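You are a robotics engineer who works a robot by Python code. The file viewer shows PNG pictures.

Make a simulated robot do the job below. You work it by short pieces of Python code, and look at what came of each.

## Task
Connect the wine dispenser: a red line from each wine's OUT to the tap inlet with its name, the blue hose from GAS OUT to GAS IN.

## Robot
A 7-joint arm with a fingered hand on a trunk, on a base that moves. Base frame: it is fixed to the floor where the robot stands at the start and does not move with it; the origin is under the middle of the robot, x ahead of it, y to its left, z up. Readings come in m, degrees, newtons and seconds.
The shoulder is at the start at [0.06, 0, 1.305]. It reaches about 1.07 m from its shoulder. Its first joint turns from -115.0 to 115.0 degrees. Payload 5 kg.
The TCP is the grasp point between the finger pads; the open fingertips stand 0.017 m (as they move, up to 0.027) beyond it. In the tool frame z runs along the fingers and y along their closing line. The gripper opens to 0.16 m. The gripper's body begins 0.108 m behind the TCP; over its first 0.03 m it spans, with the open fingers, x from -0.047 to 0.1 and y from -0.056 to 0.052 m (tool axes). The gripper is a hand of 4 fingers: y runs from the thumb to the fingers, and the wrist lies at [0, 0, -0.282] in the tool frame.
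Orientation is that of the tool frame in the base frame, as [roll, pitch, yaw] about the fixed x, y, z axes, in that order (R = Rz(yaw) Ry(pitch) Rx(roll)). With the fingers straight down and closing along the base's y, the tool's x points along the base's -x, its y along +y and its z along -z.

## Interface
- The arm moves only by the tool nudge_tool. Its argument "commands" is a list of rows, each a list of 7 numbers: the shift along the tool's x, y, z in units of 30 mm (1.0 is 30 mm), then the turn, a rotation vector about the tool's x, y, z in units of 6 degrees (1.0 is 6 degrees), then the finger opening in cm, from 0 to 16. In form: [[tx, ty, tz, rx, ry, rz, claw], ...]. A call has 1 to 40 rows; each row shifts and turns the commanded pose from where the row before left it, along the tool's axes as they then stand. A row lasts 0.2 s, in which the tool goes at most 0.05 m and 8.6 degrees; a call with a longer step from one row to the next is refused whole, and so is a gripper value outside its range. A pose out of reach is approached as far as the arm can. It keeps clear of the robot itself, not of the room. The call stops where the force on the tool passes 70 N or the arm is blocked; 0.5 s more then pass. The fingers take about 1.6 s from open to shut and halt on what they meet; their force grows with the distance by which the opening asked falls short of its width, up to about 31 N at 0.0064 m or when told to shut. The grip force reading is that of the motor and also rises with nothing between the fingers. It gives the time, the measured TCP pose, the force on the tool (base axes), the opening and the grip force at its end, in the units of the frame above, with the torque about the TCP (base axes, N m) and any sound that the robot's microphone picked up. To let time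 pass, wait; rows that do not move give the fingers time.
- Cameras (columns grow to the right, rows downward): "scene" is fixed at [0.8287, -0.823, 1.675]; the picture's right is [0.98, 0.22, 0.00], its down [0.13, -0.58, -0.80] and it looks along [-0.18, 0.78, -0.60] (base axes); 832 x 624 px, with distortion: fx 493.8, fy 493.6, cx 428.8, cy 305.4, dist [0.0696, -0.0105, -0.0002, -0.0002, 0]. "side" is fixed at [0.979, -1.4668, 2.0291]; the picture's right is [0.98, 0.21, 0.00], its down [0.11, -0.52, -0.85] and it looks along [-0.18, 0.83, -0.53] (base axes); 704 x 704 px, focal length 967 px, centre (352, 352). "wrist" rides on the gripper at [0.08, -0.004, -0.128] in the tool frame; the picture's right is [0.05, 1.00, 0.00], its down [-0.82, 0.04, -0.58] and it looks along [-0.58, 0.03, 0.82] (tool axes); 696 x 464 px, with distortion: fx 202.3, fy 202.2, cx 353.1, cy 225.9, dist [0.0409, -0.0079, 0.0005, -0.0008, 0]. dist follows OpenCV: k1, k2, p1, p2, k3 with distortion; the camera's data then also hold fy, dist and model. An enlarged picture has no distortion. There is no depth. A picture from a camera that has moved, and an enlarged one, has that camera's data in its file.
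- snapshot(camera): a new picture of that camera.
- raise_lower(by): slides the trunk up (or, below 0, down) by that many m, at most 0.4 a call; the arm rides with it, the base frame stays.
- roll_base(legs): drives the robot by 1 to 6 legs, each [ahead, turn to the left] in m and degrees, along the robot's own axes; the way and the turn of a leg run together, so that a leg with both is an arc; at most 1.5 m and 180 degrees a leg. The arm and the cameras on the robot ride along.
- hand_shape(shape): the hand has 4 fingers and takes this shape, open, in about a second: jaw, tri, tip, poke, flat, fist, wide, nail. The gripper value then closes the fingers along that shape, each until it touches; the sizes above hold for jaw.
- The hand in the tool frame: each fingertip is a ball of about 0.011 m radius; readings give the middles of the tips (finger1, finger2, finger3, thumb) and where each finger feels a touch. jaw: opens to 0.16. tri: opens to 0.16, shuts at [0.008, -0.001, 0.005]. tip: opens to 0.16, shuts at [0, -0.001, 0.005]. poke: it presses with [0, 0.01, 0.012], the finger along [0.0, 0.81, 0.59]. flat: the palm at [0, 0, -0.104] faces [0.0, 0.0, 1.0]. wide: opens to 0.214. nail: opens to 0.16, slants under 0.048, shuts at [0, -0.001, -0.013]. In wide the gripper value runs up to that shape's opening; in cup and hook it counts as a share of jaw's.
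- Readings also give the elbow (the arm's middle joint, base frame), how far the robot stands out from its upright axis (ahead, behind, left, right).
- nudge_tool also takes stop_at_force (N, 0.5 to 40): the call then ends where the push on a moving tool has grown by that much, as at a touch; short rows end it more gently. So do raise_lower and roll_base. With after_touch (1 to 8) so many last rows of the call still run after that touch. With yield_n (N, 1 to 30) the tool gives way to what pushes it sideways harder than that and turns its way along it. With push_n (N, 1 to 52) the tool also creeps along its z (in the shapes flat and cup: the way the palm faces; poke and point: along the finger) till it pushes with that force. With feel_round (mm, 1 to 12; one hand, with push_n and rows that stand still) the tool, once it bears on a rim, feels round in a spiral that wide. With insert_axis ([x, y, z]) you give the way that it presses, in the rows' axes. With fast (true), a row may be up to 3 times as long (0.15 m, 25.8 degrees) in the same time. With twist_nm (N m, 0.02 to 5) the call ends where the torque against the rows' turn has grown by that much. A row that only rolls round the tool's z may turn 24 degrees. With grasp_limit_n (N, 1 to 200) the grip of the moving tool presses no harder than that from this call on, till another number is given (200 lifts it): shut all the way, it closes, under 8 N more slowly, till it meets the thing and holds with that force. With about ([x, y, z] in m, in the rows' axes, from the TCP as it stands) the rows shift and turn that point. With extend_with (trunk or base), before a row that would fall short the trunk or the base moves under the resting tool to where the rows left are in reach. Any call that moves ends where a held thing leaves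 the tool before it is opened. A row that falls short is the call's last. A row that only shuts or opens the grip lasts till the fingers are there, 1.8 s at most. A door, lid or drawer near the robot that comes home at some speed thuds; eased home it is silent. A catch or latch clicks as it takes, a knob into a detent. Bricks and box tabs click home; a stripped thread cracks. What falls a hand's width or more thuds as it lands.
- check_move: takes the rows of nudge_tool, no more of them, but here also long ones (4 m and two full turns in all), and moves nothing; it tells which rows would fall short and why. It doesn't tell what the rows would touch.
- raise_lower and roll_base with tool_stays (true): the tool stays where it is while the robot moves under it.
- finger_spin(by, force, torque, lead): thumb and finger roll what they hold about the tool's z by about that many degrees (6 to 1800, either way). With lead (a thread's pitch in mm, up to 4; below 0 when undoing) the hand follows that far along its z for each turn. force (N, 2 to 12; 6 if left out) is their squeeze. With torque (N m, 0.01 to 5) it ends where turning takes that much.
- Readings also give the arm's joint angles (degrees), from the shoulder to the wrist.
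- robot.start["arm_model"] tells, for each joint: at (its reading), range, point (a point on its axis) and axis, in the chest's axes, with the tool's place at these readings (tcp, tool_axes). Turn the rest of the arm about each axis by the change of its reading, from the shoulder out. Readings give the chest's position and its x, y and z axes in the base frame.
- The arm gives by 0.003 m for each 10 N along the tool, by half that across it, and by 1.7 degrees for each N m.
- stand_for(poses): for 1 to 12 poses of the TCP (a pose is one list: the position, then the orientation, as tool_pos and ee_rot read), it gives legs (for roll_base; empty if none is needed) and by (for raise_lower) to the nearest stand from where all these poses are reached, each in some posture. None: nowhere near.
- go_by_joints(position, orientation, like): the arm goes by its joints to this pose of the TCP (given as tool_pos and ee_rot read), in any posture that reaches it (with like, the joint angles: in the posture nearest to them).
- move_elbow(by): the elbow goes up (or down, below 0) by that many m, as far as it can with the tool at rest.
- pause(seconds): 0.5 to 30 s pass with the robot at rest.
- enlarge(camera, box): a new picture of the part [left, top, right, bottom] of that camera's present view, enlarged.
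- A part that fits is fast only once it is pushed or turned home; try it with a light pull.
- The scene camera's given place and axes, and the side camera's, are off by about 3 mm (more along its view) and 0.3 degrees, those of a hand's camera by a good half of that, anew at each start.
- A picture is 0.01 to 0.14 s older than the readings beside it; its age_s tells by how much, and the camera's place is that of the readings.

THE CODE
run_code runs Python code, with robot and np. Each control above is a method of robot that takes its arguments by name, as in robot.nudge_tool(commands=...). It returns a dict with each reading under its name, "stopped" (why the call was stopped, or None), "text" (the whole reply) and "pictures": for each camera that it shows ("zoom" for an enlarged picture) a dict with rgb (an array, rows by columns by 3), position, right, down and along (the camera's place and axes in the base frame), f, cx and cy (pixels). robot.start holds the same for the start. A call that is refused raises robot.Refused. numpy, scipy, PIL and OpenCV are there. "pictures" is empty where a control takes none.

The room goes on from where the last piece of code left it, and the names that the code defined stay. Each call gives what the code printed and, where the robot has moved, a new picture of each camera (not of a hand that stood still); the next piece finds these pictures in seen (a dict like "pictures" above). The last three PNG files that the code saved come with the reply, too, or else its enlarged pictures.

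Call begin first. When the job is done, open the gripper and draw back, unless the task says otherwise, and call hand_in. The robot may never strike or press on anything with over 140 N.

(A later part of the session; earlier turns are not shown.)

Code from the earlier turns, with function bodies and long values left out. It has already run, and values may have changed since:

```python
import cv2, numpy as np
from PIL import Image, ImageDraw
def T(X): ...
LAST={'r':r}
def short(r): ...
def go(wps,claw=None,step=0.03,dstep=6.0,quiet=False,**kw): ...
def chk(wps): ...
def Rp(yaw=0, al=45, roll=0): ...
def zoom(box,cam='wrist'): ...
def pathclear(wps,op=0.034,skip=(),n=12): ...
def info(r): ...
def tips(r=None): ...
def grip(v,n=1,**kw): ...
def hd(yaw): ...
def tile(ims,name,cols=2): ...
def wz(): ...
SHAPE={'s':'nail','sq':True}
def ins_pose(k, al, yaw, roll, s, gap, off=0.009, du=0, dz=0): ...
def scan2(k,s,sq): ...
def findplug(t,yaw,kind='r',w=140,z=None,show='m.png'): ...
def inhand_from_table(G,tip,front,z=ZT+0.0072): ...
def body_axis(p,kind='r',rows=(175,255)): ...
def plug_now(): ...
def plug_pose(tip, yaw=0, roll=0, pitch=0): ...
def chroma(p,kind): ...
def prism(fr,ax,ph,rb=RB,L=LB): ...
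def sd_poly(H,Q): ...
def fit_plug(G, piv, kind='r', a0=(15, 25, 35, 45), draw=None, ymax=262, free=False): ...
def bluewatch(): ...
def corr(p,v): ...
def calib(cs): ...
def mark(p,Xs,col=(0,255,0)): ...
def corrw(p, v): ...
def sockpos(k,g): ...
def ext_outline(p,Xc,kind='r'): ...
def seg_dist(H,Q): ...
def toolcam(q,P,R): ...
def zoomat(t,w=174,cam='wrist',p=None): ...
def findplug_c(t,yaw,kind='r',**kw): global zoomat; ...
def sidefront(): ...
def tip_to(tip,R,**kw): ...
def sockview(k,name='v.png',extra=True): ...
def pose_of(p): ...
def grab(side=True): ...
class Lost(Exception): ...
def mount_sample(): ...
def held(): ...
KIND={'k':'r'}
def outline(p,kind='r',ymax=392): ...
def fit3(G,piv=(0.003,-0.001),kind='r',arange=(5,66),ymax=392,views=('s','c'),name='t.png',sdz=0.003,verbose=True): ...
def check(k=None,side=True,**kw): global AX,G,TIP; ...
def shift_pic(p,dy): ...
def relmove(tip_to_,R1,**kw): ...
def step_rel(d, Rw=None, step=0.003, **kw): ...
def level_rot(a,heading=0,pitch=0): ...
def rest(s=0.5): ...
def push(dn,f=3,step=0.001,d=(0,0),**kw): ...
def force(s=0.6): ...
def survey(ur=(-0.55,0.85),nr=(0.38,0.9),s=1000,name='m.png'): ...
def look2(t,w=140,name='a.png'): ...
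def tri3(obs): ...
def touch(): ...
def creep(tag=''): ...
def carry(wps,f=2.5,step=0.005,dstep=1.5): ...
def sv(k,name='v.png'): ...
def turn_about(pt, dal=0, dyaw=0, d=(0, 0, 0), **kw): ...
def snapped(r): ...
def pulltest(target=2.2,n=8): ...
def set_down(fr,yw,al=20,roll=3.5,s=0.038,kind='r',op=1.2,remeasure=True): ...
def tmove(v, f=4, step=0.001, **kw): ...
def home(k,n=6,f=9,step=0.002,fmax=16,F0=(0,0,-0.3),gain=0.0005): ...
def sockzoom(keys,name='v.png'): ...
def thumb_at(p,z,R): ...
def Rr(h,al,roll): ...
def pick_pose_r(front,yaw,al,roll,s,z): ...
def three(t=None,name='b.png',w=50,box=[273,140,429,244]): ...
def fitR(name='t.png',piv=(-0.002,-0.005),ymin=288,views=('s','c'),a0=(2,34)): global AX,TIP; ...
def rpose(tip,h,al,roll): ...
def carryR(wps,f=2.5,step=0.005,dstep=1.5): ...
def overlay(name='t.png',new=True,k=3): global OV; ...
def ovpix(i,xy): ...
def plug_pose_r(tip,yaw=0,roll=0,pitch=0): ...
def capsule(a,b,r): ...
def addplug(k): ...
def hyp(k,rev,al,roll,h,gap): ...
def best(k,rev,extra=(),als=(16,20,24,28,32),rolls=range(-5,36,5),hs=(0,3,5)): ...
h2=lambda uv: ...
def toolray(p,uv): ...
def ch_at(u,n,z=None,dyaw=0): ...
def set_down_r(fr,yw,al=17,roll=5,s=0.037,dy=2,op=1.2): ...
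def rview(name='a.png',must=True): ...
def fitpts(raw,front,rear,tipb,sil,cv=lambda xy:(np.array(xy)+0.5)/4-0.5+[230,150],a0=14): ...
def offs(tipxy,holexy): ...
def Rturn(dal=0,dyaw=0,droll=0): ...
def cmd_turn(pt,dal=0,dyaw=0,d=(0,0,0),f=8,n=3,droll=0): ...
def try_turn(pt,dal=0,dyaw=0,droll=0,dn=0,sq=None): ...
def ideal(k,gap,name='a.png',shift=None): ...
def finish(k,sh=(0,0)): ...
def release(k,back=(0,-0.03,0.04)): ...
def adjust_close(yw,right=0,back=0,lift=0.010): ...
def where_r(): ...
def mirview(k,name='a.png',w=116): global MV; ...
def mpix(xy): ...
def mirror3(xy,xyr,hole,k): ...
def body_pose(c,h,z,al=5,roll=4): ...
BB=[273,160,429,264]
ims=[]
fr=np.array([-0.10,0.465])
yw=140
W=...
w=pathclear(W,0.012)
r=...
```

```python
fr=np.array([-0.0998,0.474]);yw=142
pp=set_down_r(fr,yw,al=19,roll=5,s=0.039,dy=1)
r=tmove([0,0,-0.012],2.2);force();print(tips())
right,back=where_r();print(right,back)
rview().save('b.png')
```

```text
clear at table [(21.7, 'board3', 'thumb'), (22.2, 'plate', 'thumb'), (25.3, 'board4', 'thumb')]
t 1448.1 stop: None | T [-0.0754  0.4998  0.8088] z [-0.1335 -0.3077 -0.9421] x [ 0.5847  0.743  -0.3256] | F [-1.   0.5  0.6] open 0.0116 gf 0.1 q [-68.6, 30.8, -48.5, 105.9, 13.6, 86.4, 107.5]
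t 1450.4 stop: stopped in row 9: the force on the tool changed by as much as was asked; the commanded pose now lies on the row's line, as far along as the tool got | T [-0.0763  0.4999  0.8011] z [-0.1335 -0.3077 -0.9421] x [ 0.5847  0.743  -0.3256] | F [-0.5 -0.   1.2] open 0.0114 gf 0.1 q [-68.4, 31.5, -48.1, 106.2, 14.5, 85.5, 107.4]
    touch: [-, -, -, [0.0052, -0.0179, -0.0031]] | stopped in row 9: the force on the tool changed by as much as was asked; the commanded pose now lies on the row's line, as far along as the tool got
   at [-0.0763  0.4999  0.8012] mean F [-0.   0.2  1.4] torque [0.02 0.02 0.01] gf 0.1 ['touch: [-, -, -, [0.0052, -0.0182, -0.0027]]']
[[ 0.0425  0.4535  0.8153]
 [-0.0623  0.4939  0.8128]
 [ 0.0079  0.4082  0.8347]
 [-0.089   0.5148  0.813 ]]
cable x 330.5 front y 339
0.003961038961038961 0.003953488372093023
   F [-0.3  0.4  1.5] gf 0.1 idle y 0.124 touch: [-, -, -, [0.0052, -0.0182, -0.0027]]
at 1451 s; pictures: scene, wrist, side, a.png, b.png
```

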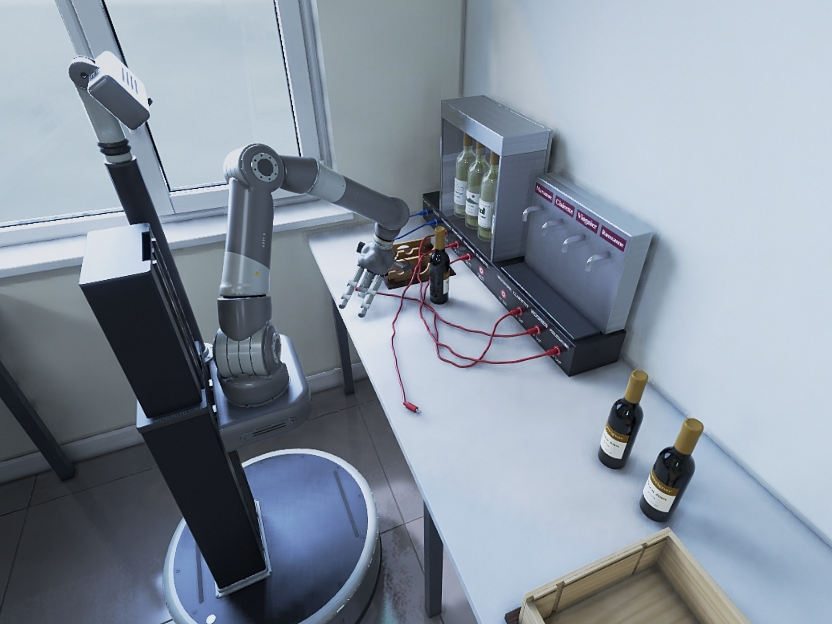

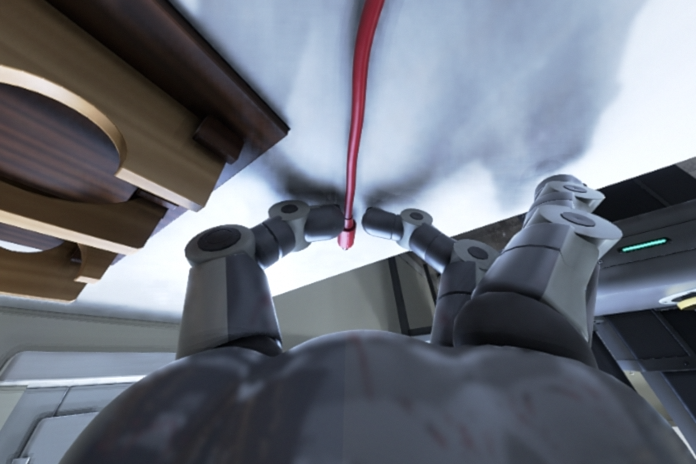

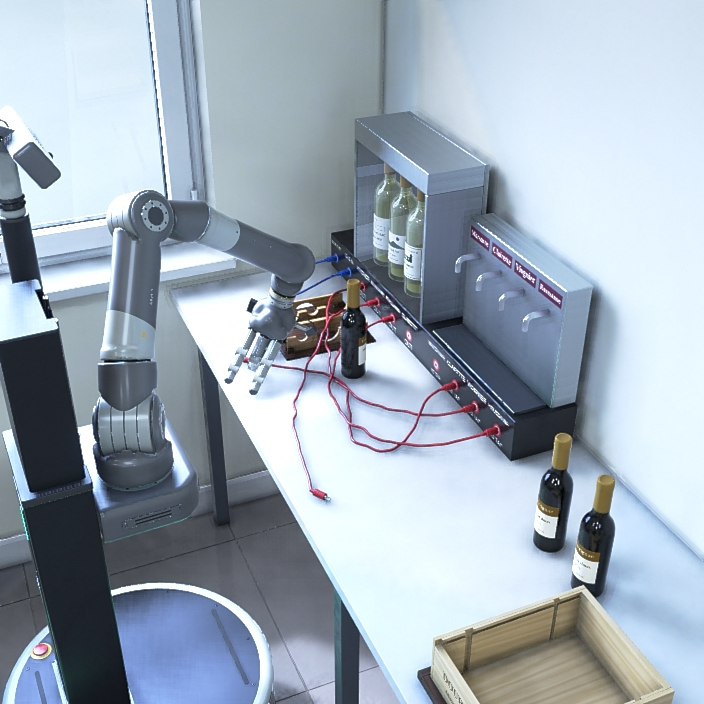

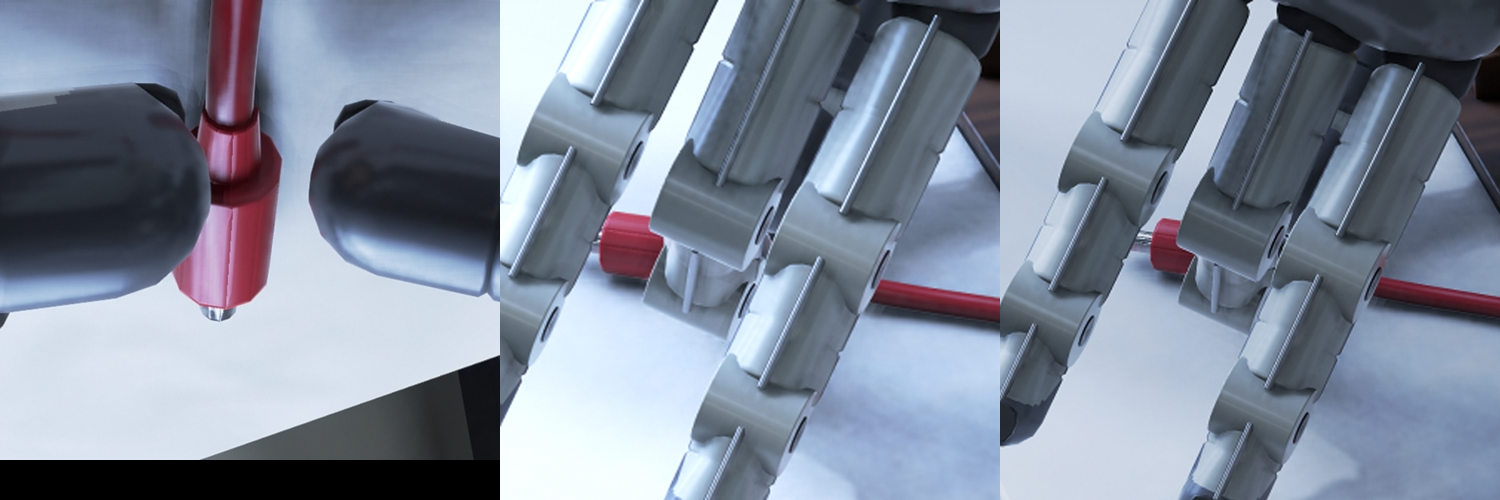

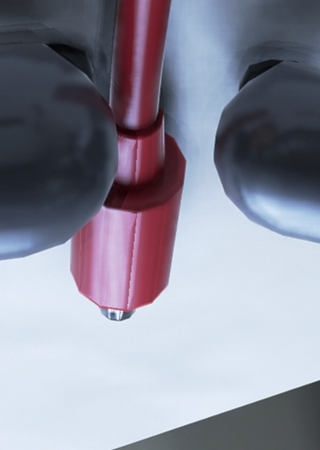

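```python
adjust_close(yw,0.0038,0.0015,lift=0.008)
grip(0,2,grasp_limit_n=6);ims=[rview()]
W=[((-0.10,0.488,0.812),Rr(134,21,6)),((-0.135,0.475,0.812),Rr(125,21,7)),((-0.17,0.47,0.812),Rr(118,21,7))]
w=pathclear(W,0.0,skip=('table',));r=chk(W)
if min(w)[0]>5 and 'every row' in r['text']:
    for x in W:
        ims+=carryR([x],f=3.0,step=0.004);force()
        if LAST['r']['stopped']: break
tile(ims,'b.png',5);short(LAST['r']);survey(ur=(-0.45,0.5),s=1400)
```

```text
t 1454.4 stop: stopped in row 4: the force on the tool changed by as much as was asked; the commanded pose now lies on the row's line, as far along as the tool got | T [-0.0768  0.5037  0.802 ] z [-0.1335 -0.3077 -0.9421] x [ 0.5847  0.743  -0.3256] | F [ 0.2 -0.2 -0.1] open 0.0118 gf 0.1 q [-67.9, 31.9, -47.9, 105.4, 14.4, 86.0, 107.2]
    stopped in row 4: the force on the tool changed by as much as was asked; the commanded pose now lies on the row's line, as far along as the tool got
   at [-0.0769  0.5038  0.8022] mean F [-0.2  0.3  0.1] torque [ 0.01  0.   -0.01] gf 0.1 ['touch: [-, -, -, [0.0076, -0.0196, -0.0023]]']
   F [-0.6 -1.   0. ] gf 0.1 idle y 0.124 touch: [-, -, -, [0.0076, -0.0196, -0.0023]]
t 1456.5 stop: None | T [-0.0786  0.503   0.8032] z [-0.1255 -0.3099 -0.9424] x [ 0.588   0.7419 -0.3223] | F [ 1.3 -0.6  1.4] open 0.0003 gf 3.2 q [-67.9, 32.0, -47.9, 105.2, 14.1, 86.3, 107.3]
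    mean force: [0.31, -0.19, 0.78] | touch: [[0.0329, 0.1144, 0.0013], [-0.0015, 0.0031, -0.0075], -, [-0.0038, -0.004, -0.0051]]
   at [-0.0786  0.503   0.8032] mean F [ 0.4 -0.1  1.2] torque [-0.07 -0.16  0.02] gf 3.2 ['touch: [[0.0326, 0.1142, 0.0012], [-0.0011, 0.0017, -0.0072], -, [-0.0038, -0.0041, -0.0047]]']
   F [ 0.3 -0.2  0.8] gf 3.2 idle y 0.116 touch: [[0.0326, 0.1142, 0.0012], [-0.0011, 0.0017, -0.0072], -, [-0.0038, -0.0041, -0.0047]]
   at [-0.0783  0.5043  0.8101] mean F [-0.1 -0.  -0.3] torque [ 0.02 -0.   -0.01] gf 2.8 ['touch: [-, [-0.0007, 0.0027, -0.0076], -, [-0.003, -0.0036, -0.0051]]']
   F [ 0.2  0.2 -0.8] gf 2.8 idle y 0.113 touch: [-, [-0.0007, 0.0027, -0.0076], -, [-0.003, -0.0036, -0.0051]]
t 1459.3 stop: None | T [-0.0783  0.5043  0.8101] z [-0.1269 -0.3089 -0.9426] x [ 0.588   0.7419 -0.3223] | F [-0.1  0.4 -0.8] open 0.0003 gf 3.1 q [-68.0, 31.4, -48.1, 104.7, 13.2, 87.2, 107.5]
    mean force: [-0.22, -0.32, -0.07] | touch: [-, [-0.0009, 0.0017, -0.0074], -, [-0.0027, -0.0038, -0.0045]]
   F [-0.1  0.4 -0.8] gf 3.1 idle y 0.113 touch: [-, [-0.0009, 0.0017, -0.0074], -, [-0.0027, -0.0038, -0.0045]]
clear [(22.4, 'board3', 'thumb'), (25.4, 'board3', 'thumb'), (32.7, 'board3', 'thumb')]
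every row is in reach
fingertips at the last pose, as now bent (base frame): [[0.261, 0.297, 0.82], [0.284, 0.4, 0.824], [0.212, 0.325, 0.84], [0.296, 0.422, 0.823]]
[-0.098  0.487  0.812]   F [ 0.3  0.6 -0.3] gf 2.6 idle y 0.113 touch: [-, [-0.0011, 0.0017, -0.0062], -, [-0.0036, -0.0042, -0.0054]]
   at [-0.0984  0.4874  0.8118] mean F [ 0.5  0.3 -0.4] torque [0.01 0.   0.02] gf 3.5 ['touch: [-, [-0.0012, 0.0018, -0.0068], -, [-0.0037, -0.0048, -0.0046]]']
[-0.136  0.475  0.812]   F [ 0.7  0.6 -1.4] gf 2.9 idle y 0.113 touch: [-, [-0.001, 0.0015, -0.0059], -, [-0.0038, -0.0047, -0.0046]]
Traceback (most recent call last):
  File "code264", line 7, in <module>
    ims+=carryR([x],f=3.0,step=0.004);force()
         ~~~~~~^^^^^^^^^^^^^^^^^^^^^^
  File "code146", line 7, in carryR
    print(T(pose()[0]).round(3),end='');ims.append(rview())
                                                   ~~~~~^^
  File "code173", line 5, in rview
    if must and (c[230:340,230:440]>0.15).mean()<0.15: Image.fromarray(p['rgb']).save('lost.png');raise Lost('plug not seen')
                                                                                                  ^^^^^^^^^^^^^^^^^^^^^^^^^^^
Lost: plug not seen
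at 1464 s; pictures: scene, wrist, side, a.png, lost.png
```

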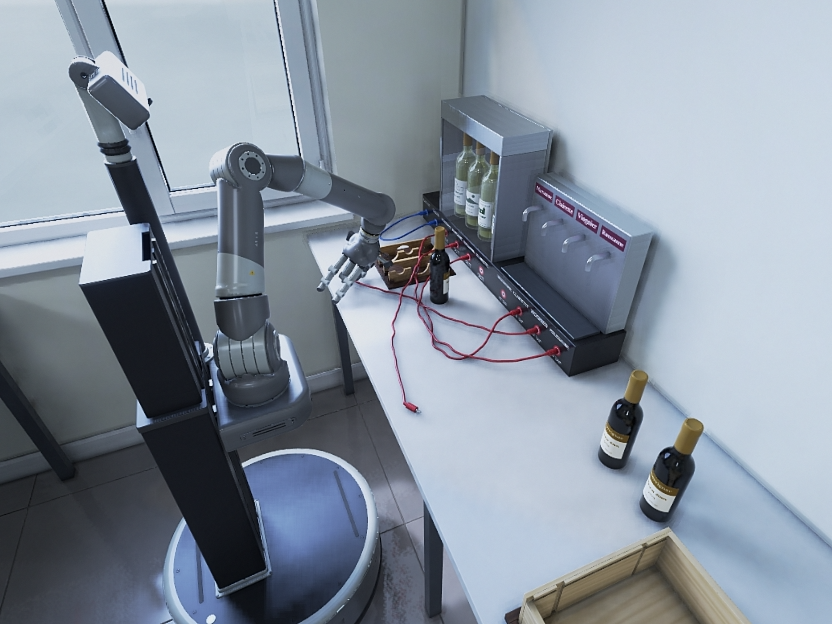

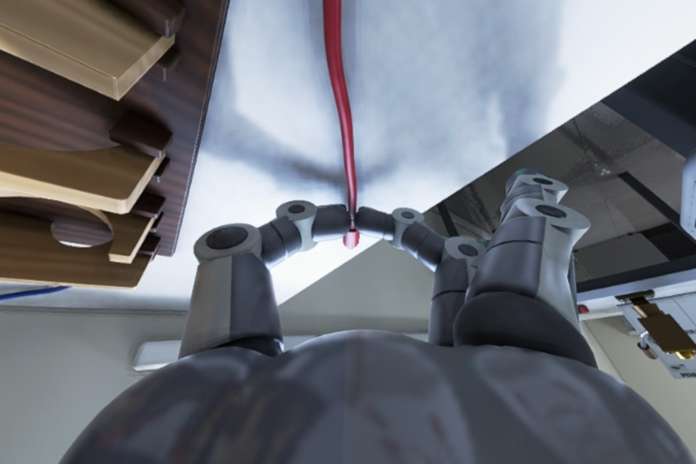

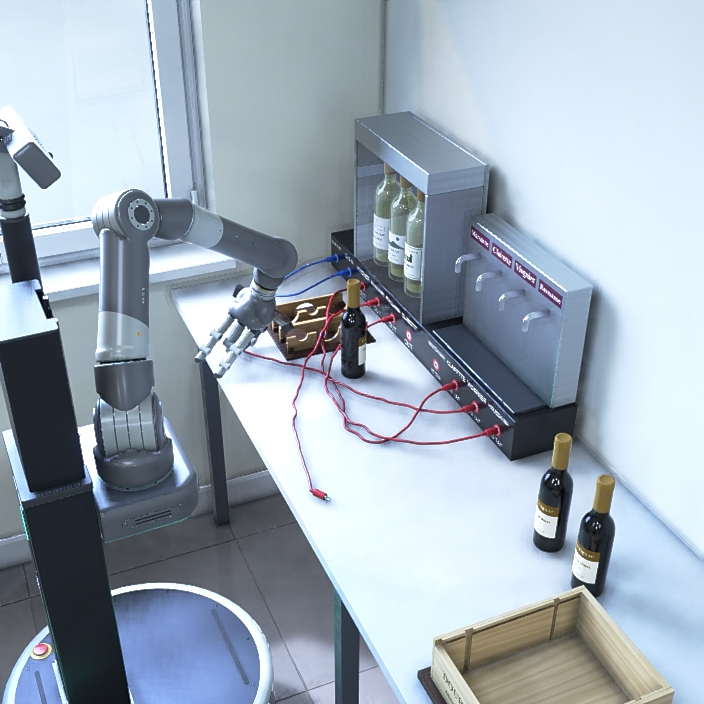

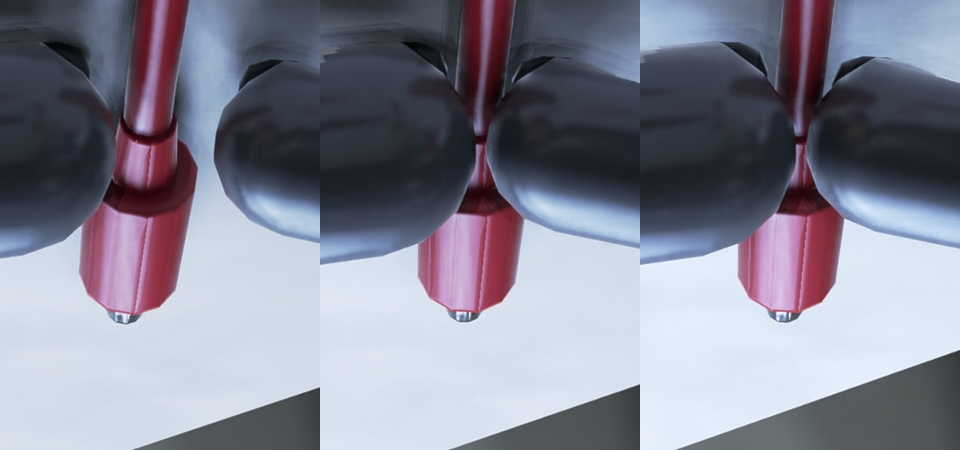

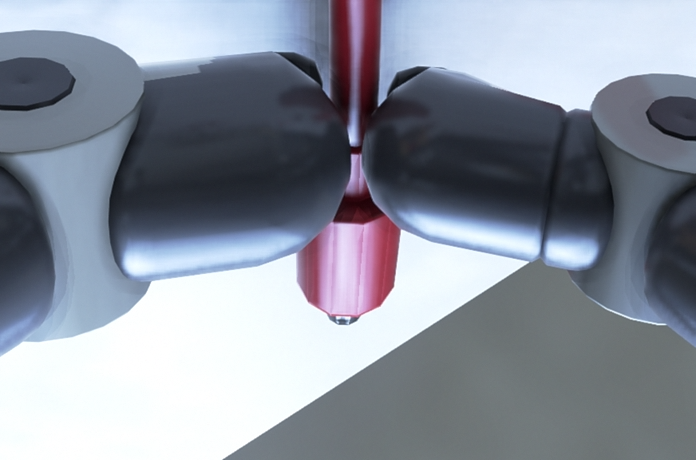

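```python
def rview(name='a.png',must=True):
    p=zoom([293,195,409,272]);r=LAST['r'];print('   F',T(r['ft_force']).round(1),'gf',r['gripper_force'],'idle y %.3f'%r['fingertips'][0][1],touch())
    c=chroma(p,KIND['k'])
    if must and (c[230:340,230:440]>0.10).mean()<0.08: Image.fromarray(p['rgb']).save('lost.png');raise Lost('plug not seen')
    return Image.fromarray(p['rgb']).crop((195,10,515,460))
ims=[]
W=[((-0.175,0.47,0.812),Rr(118,21,7)),((-0.215,0.467,0.812),Rr(114,21,7))]
w=pathclear(W,0.0,skip=('table',));r=chk(W)
if min(w)[0]>5 and 'every row' in r['text']:
    for x in W:
        ims+=carryR([x],f=3.0,step=0.004);force()
        if LAST['r']['stopped']: break
tile(ims,'b.png',5);short(LAST['r']);survey(ur=(-0.45,0.5),s=1400)
```

```text
clear [(33.1, 'board3', 'thumb'), (34.8, 'board2', 'thumb')]
every row is in reach
fingertips at the last pose, as now bent (base frame): [[0.225, 0.334, 0.82], [0.255, 0.436, 0.823], [0.178, 0.366, 0.84], [0.268, 0.456, 0.823]]
[-0.174  0.468  0.812]   F [ 0.4  0.4 -0.6] gf 3.0 idle y 0.113 touch: [-, [-0.0018, 0.0018, -0.006], -, [-0.003, -0.0043, -0.0053]]
   at [-0.1738  0.4685  0.8124] mean F [0.7 0.5 0.3] torque [0. 0. 0.] gf 2.7 ['touch: [-, [-0.0021, 0.0027, -0.0062], -, [-0.0028, -0.004, -0.0056]]']
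[-0.216  0.468  0.811]   F [ 0.7 -0.6 -1. ] gf 3.7 idle y 0.113 touch: [-, [-0.002, 0.0022, -0.0066], -, [-0.003, -0.0032, -0.0054]]
   at [-0.2153  0.4682  0.8111] mean F [ 0.3  0.3 -0.1] torque [-0.01  0.04  0.  ] gf 3.0 ['touch: [-, [-0.0019, 0.0028, -0.0063], -, [-0.0029, -0.0042, -0.0052]]']
t 1470.3 stop: None | T [-0.2153  0.4682  0.8111] z [-0.2804 -0.2474 -0.9274] x [ 0.8733  0.3352 -0.3535] | F [1.  0.5 0.3] open 0.0003 gf 3.0 q [-81.3, 36.1, -52.5, 101.5, 30.8, 82.4, 143.0]
    mean force: [0.38, -0.06, -0.13] | touch: [-, [-0.0019, 0.0028, -0.0063], -, [-0.0029, -0.0042, -0.0052]]
at 1470 s; pictures: scene, wrist, side, b.png, m.png
```

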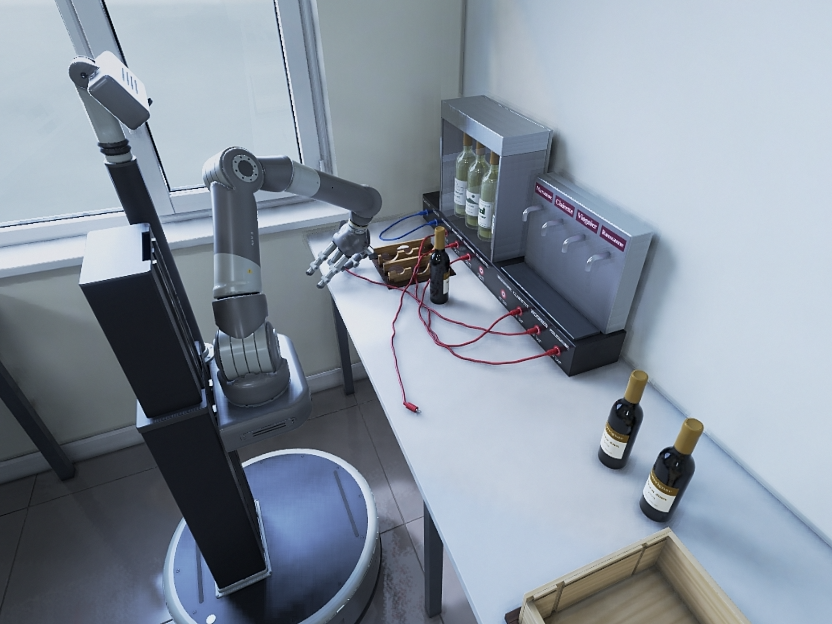

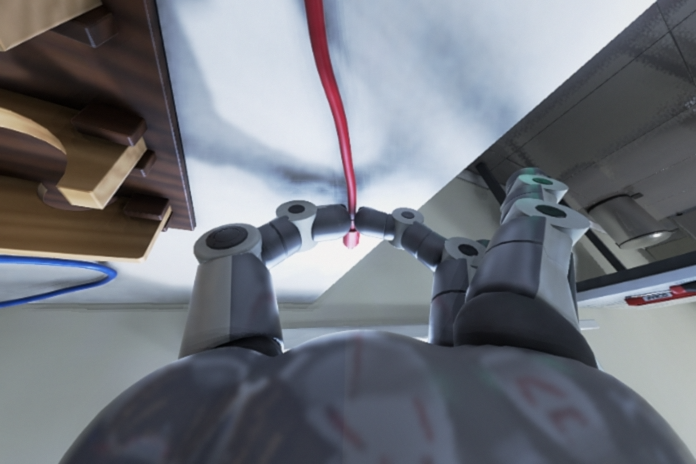

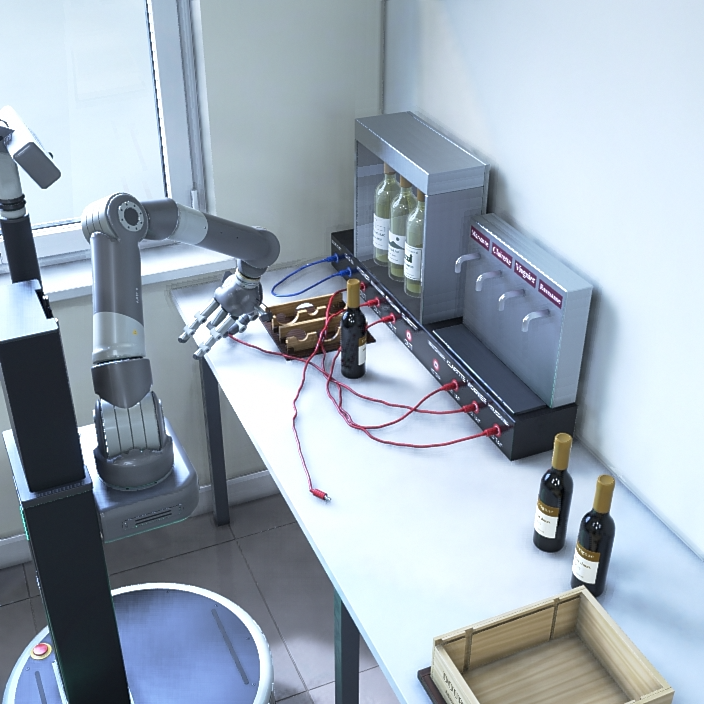

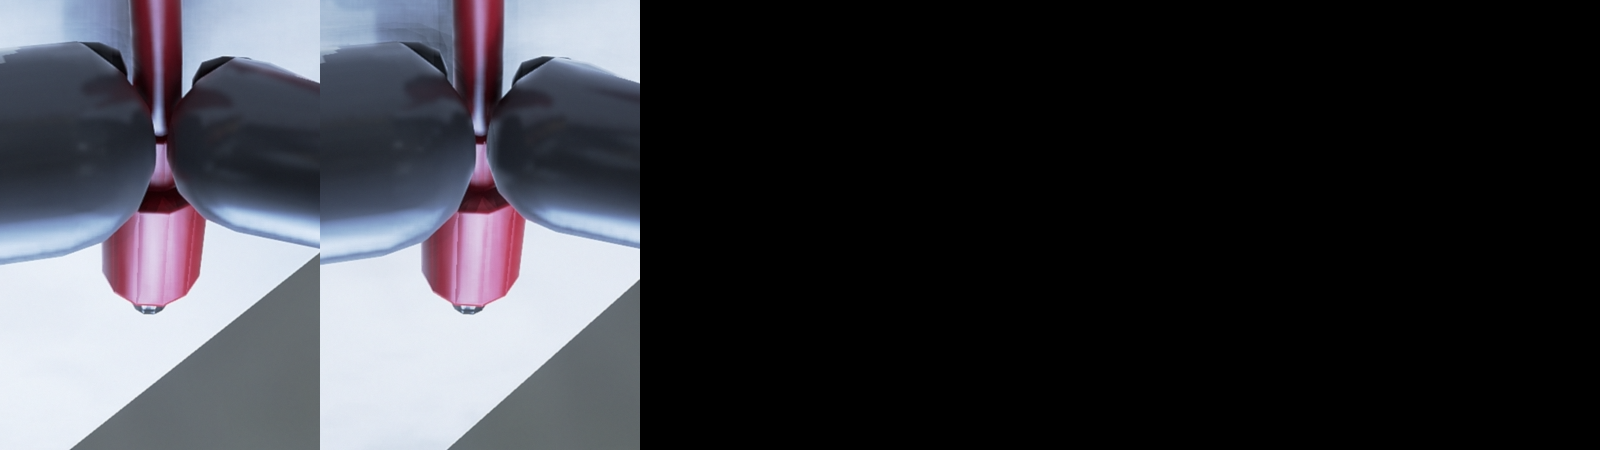

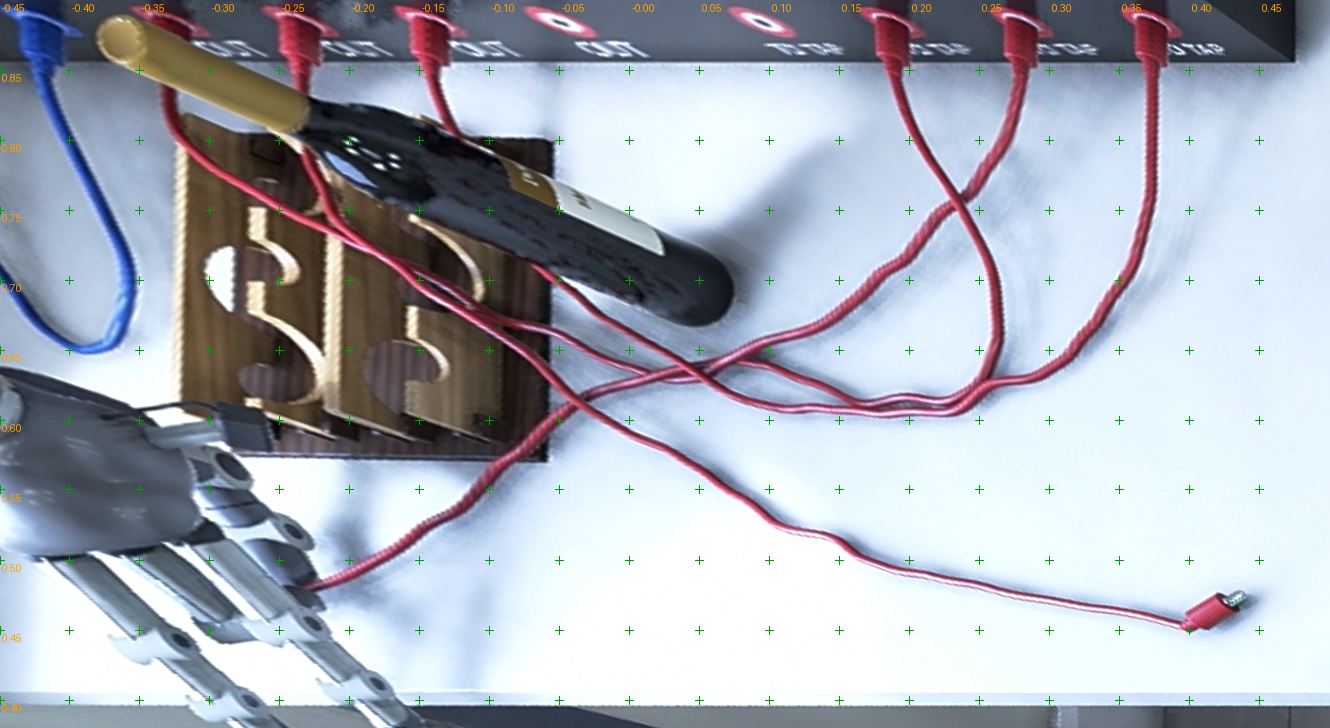

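```python
ims=[]
W=[((-0.26,0.457,0.812),Rr(114,21,7)),((-0.305,0.452,0.812),Rr(112,21,7))]
w=pathclear(W,0.0,skip=('table',));r=chk(W)
if min(w)[0]>5 and 'every row' in r['text']:
    for x in W:
        ims+=carryR([x],f=3.0,step=0.004);force()
        if LAST['r']['stopped']: break
tile(ims,'b.png',2);short(LAST['r']);survey(ur=(-0.45,0.5),s=1400)
```

```text
clear [(39.5, 'board1', 'thumb'), (48.5, 'board1', 'thumb')]
every row is in reach
fingertips at the last pose, as now bent (base frame): [[0.156, 0.401, 0.82], [0.19, 0.502, 0.824], [0.11, 0.434, 0.84], [0.204, 0.522, 0.823]]
[-0.26   0.455  0.811]   F [ 0.8 -0.1 -0.3] gf 2.9 idle y 0.113 touch: [-, [-0.0022, 0.0018, -0.0062], -, [-0.0043, -0.0039, -0.0047]]
   at [-0.2602  0.4562  0.8125] mean F [ 0.9  0.4 -0.1] torque [ 0.03 -0.04  0.05] gf 3.2 ['touch: [-, [-0.0018, 0.0021, -0.0062], -, [-0.0046, -0.0038, -0.0044]]']
[-0.305  0.452  0.812]   F [ 0.1  0.9 -0.2] gf 2.6 idle y 0.113 touch: [-, [-0.0024, 0.0023, -0.0066], -, [-0.0039, -0.0044, -0.0044]]
   at [-0.3054  0.4521  0.812 ] mean F [ 0.7  0.1 -0.1] torque [-0.01  0.02  0.  ] gf 2.7 ['touch: [-, [-0.003, 0.0019, -0.0057], -, [-0.0044, -0.0039, -0.0048]]']
t 1477.3 stop: None | T [-0.3054  0.4521  0.812 ] z [-0.2915 -0.2342 -0.9275] x [ 0.8828  0.3074 -0.3551] | F [-0.3  1.3  0.5] open 0.0003 gf 2.7 q [-84.5, 43.0, -51.7, 90.7, 34.8, 84.3, 152.4]
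    mean force: [0.51, -0.47, -0.14] | touch: [-, [-0.003, 0.0019, -0.0057], -, [-0.0044, -0.0039, -0.0048]]
at 1477 s; pictures: scene, wrist, side, b.png, m.png
```

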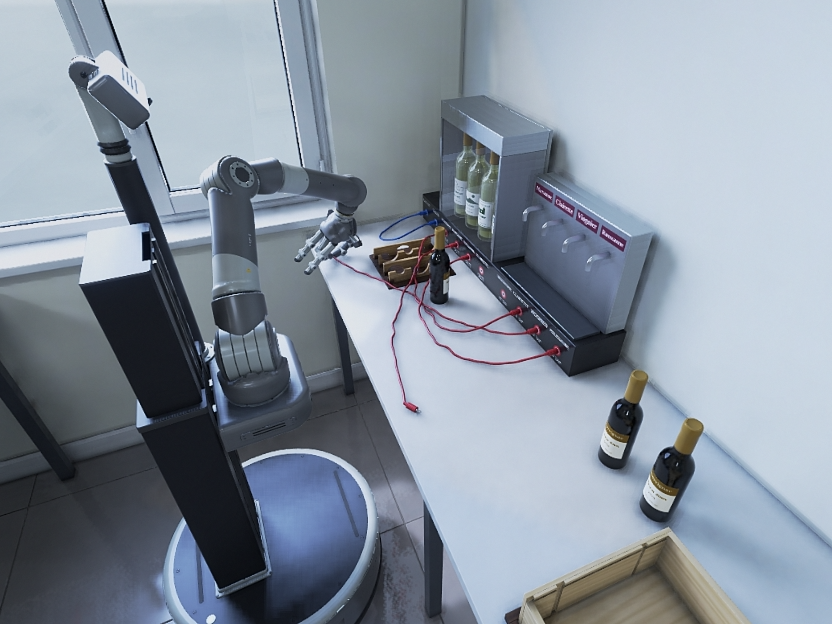

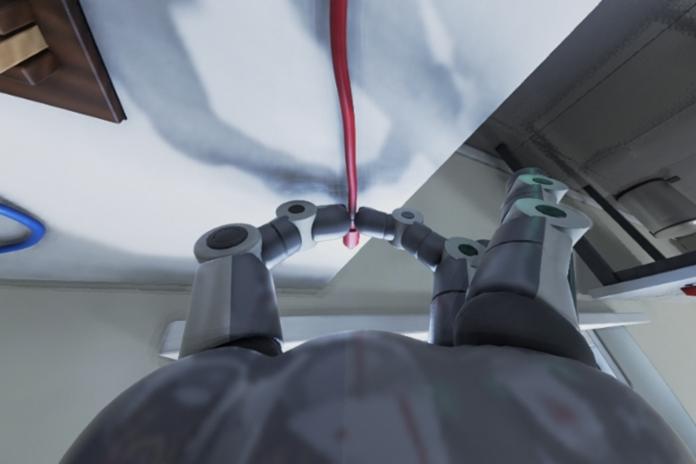

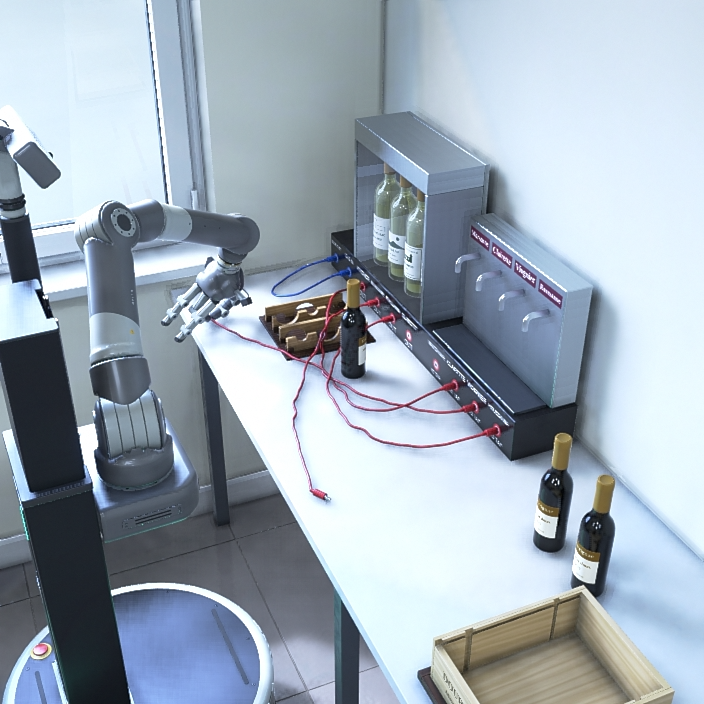

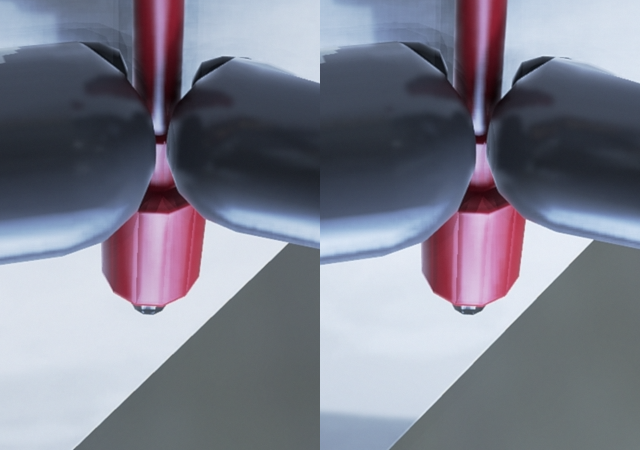

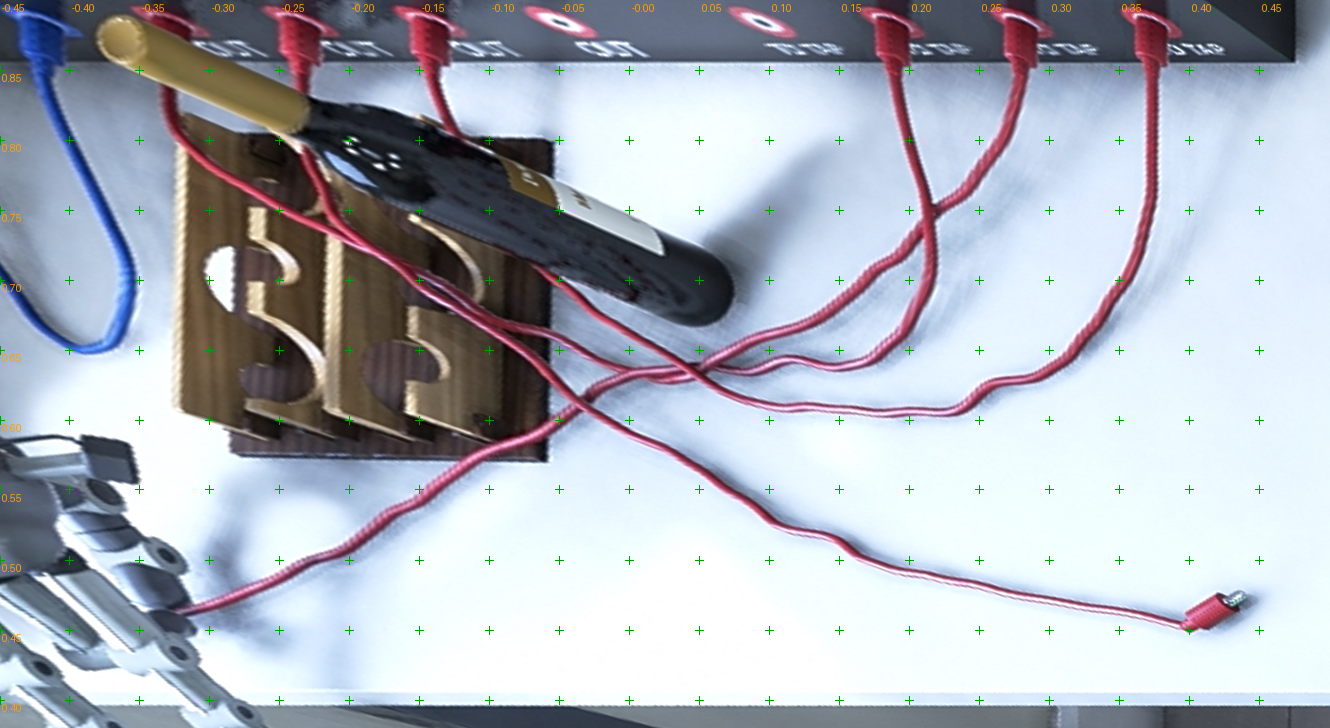

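```python
W=[((-0.298,0.455,0.818),Rr(140,24,7)),((-0.28,0.455,0.822),Rr(175,26,8)),((-0.25,0.455,0.824),Rr(205,28,9)),((-0.20,0.452,0.824),Rr(222,28,10))]
W2=[((-0.12,0.45,0.823),Rr(232,28,10)),((-0.03,0.45,0.822),Rr(250,27,10)),((0.05,0.46,0.822),Rr(275,27,10))]
w=pathclear(W+W2,0.0);r=chk(W+W2)
if min(w)[0]>5 and 'every row' in r['text']:
    ims=carryR(W,f=2.5,step=0.004,dstep=2.5)
    tile(ims,'b.png',4);short(LAST['r']);survey(ur=(-0.45,0.5),s=1400)
```

```text
clear [(12.7, 'table', 'thumb'), (15.6, 'table', 'f1'), (20.5, 'table', 'f1'), (21.4, 'table', 'thumb'), (20.2, 'plate', 'f1'), (18.9, 'plate', 'f1'), (19.6, 'table', 'thumb')]
every row is in reach
fingertips at the last pose, as now bent (base frame): [[0.471, 0.322, 0.832], [0.408, 0.236, 0.833], [0.502, 0.277, 0.857], [0.389, 0.221, 0.831]]
[-0.3    0.454  0.818]   F [0.2 0.3 0.7] gf 2.7 idle y 0.113 touch: [-, [-0.0005, 0.0014, -0.0061], -, [-0.0049, -0.0049, -0.0033]]
[-0.277  0.456  0.822]   F [-0.6  0.   0.4] gf 3.4 idle y 0.113 touch: [-, [-0.0013, 0.0021, -0.0065], -, [-0.0049, -0.0049, -0.0042]]
[-0.252  0.457  0.825]   F [ 0.1 -0.4  0.4] gf 3.1 idle y 0.113 touch: [-, [-0.0011, 0.0022, -0.0061], -, [-0.0055, -0.0048, -0.0045]]
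[-0.197  0.45   0.822]   F [ 1.1  0.1 -1.2] gf 3.4 idle y 0.113 touch: [-, [-0.0034, 0.0029, -0.0051], -, [-0.0048, -0.0054, -0.0034]]
t 1489.3 stop: None | T [-0.1968  0.4505  0.822 ] z [ 0.4246 -0.2525 -0.8695] x [-0.5373  0.7027 -0.4664] | F [ 1.1  0.1 -1.2] open 0.0002 gf 3.4 q [-65.5, 45.4, -19.3, 71.1, -30.1, 116.8, 59.4]
    touch: [-, [-0.0034, 0.0029, -0.0051], -, [-0.0048, -0.0054, -0.0034]]
at 1489 s; pictures: scene, wrist, side, b.png, m.png
```

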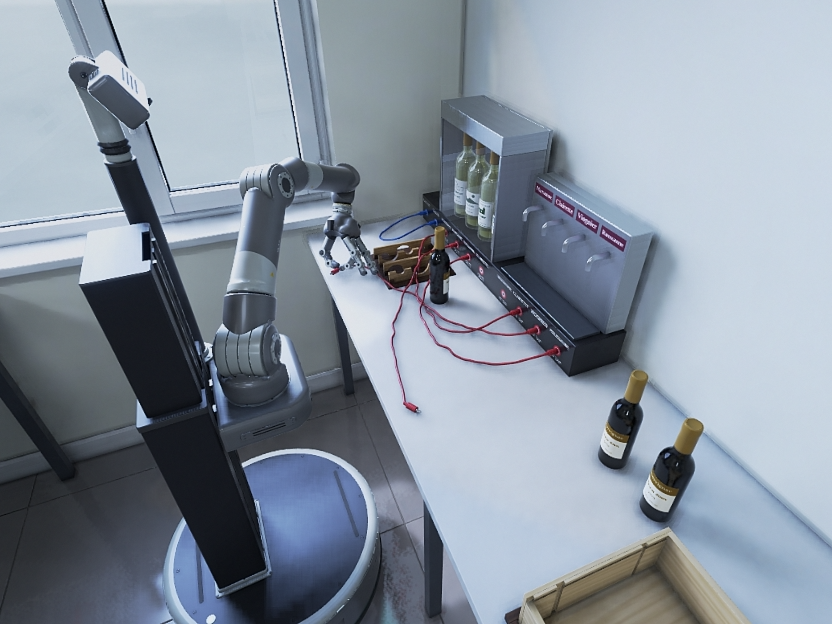

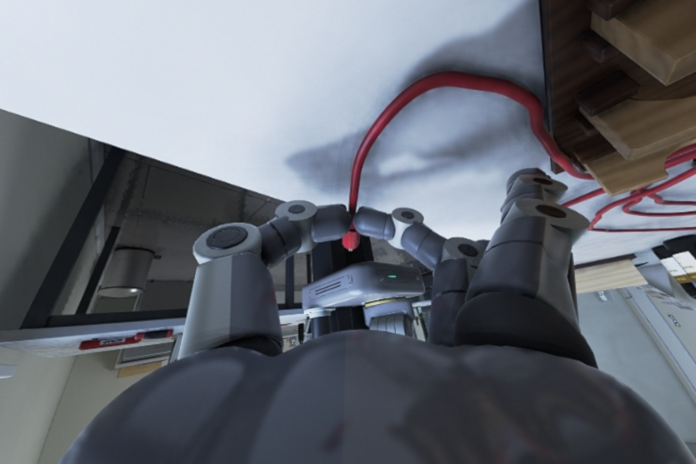

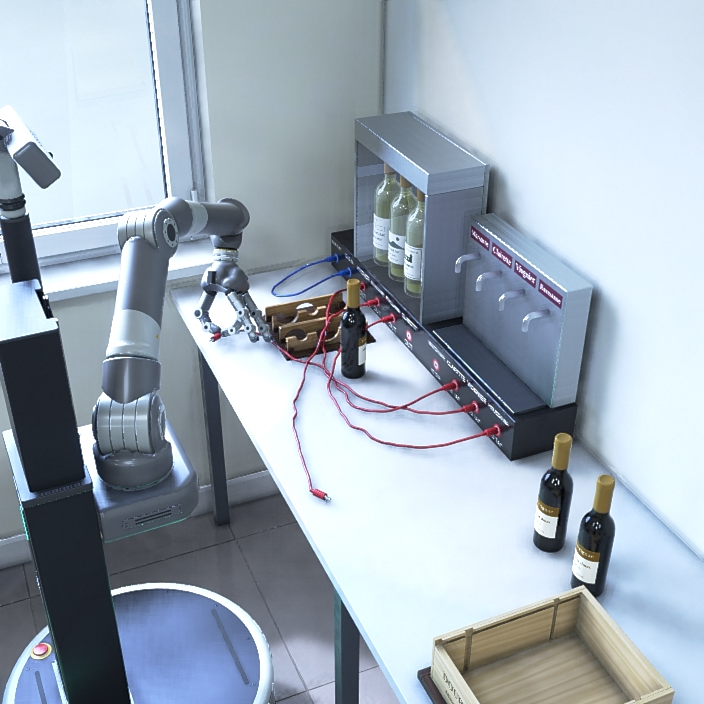

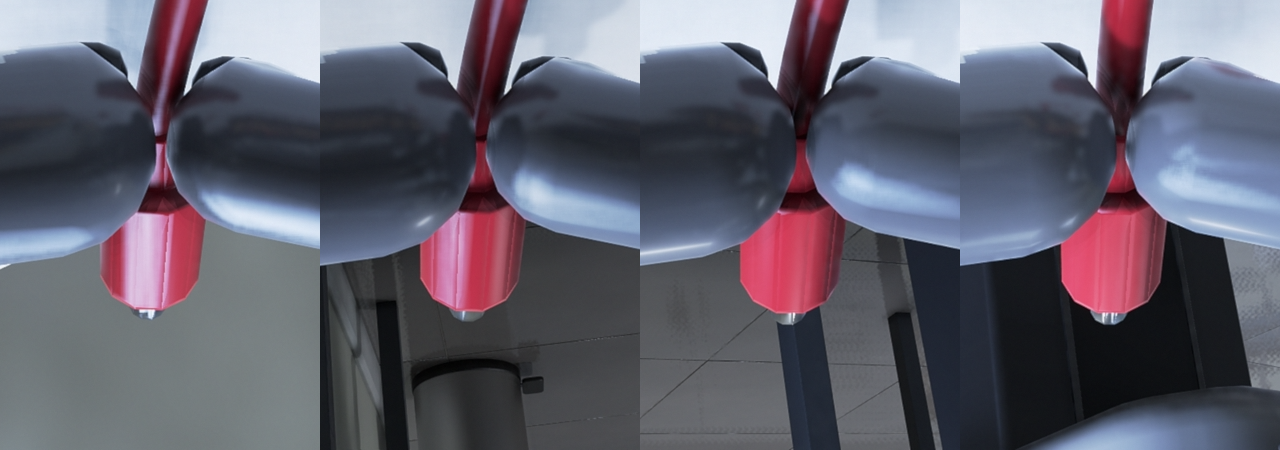

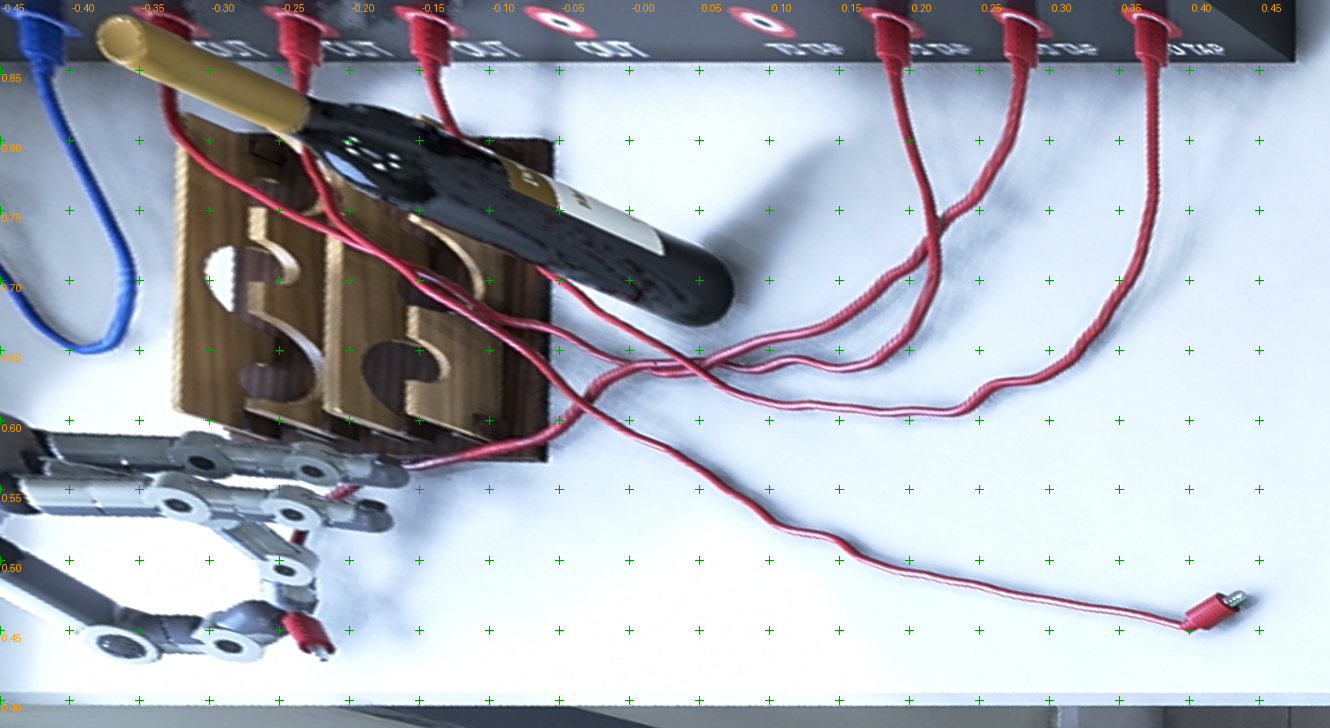

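```python
ims=carryR(W2,f=2.5,step=0.005,dstep=2.5)
tile(ims,'b.png',4);short(LAST['r']);info(LAST['r']);survey(ur=(-0.45,0.5),s=1400)
```

```text
[-0.122  0.449  0.825]   F [ 0.3  0.3 -0.4] gf 3.1 idle y 0.113 touch: [-, [-0.003, 0.0024, -0.0051], -, [-0.0034, -0.0044, -0.0046]]
[-0.031  0.45   0.822]   F [0.1 0.4 0.7] gf 2.8 idle y 0.113 touch: [-, [-0.003, 0.003, -0.0043], -, [-0.0039, -0.0034, -0.0056]]
[0.052 0.46  0.822]   F [ 0.5 -0.3 -0.7] gf 2.8 idle y 0.113 touch: [-, [-0.0028, 0.0018, -0.0051], -, [-0.0041, -0.0051, -0.0043]]
t 1501.2 stop: None | T [0.0517 0.4603 0.8221] z [ 0.4343  0.195  -0.8794] x [-0.8965 -0.0016 -0.4431] | F [ 0.5 -0.3 -0.7] open 0.0002 gf 2.8 q [-68.3, 9.7, -21.3, 126.6, -45.2, 70.2, 43.2]
    touch: [-, [-0.0028, 0.0018, -0.0051], -, [-0.0041, -0.0051, -0.0043]]
   elbow [0.147  0.1966 1.3232] chest [0.2404 0.0888 0.9478] head [0.2155, -0.1459, 37.4]
at 1501 s; pictures: scene, wrist, side, b.png, m.png
```

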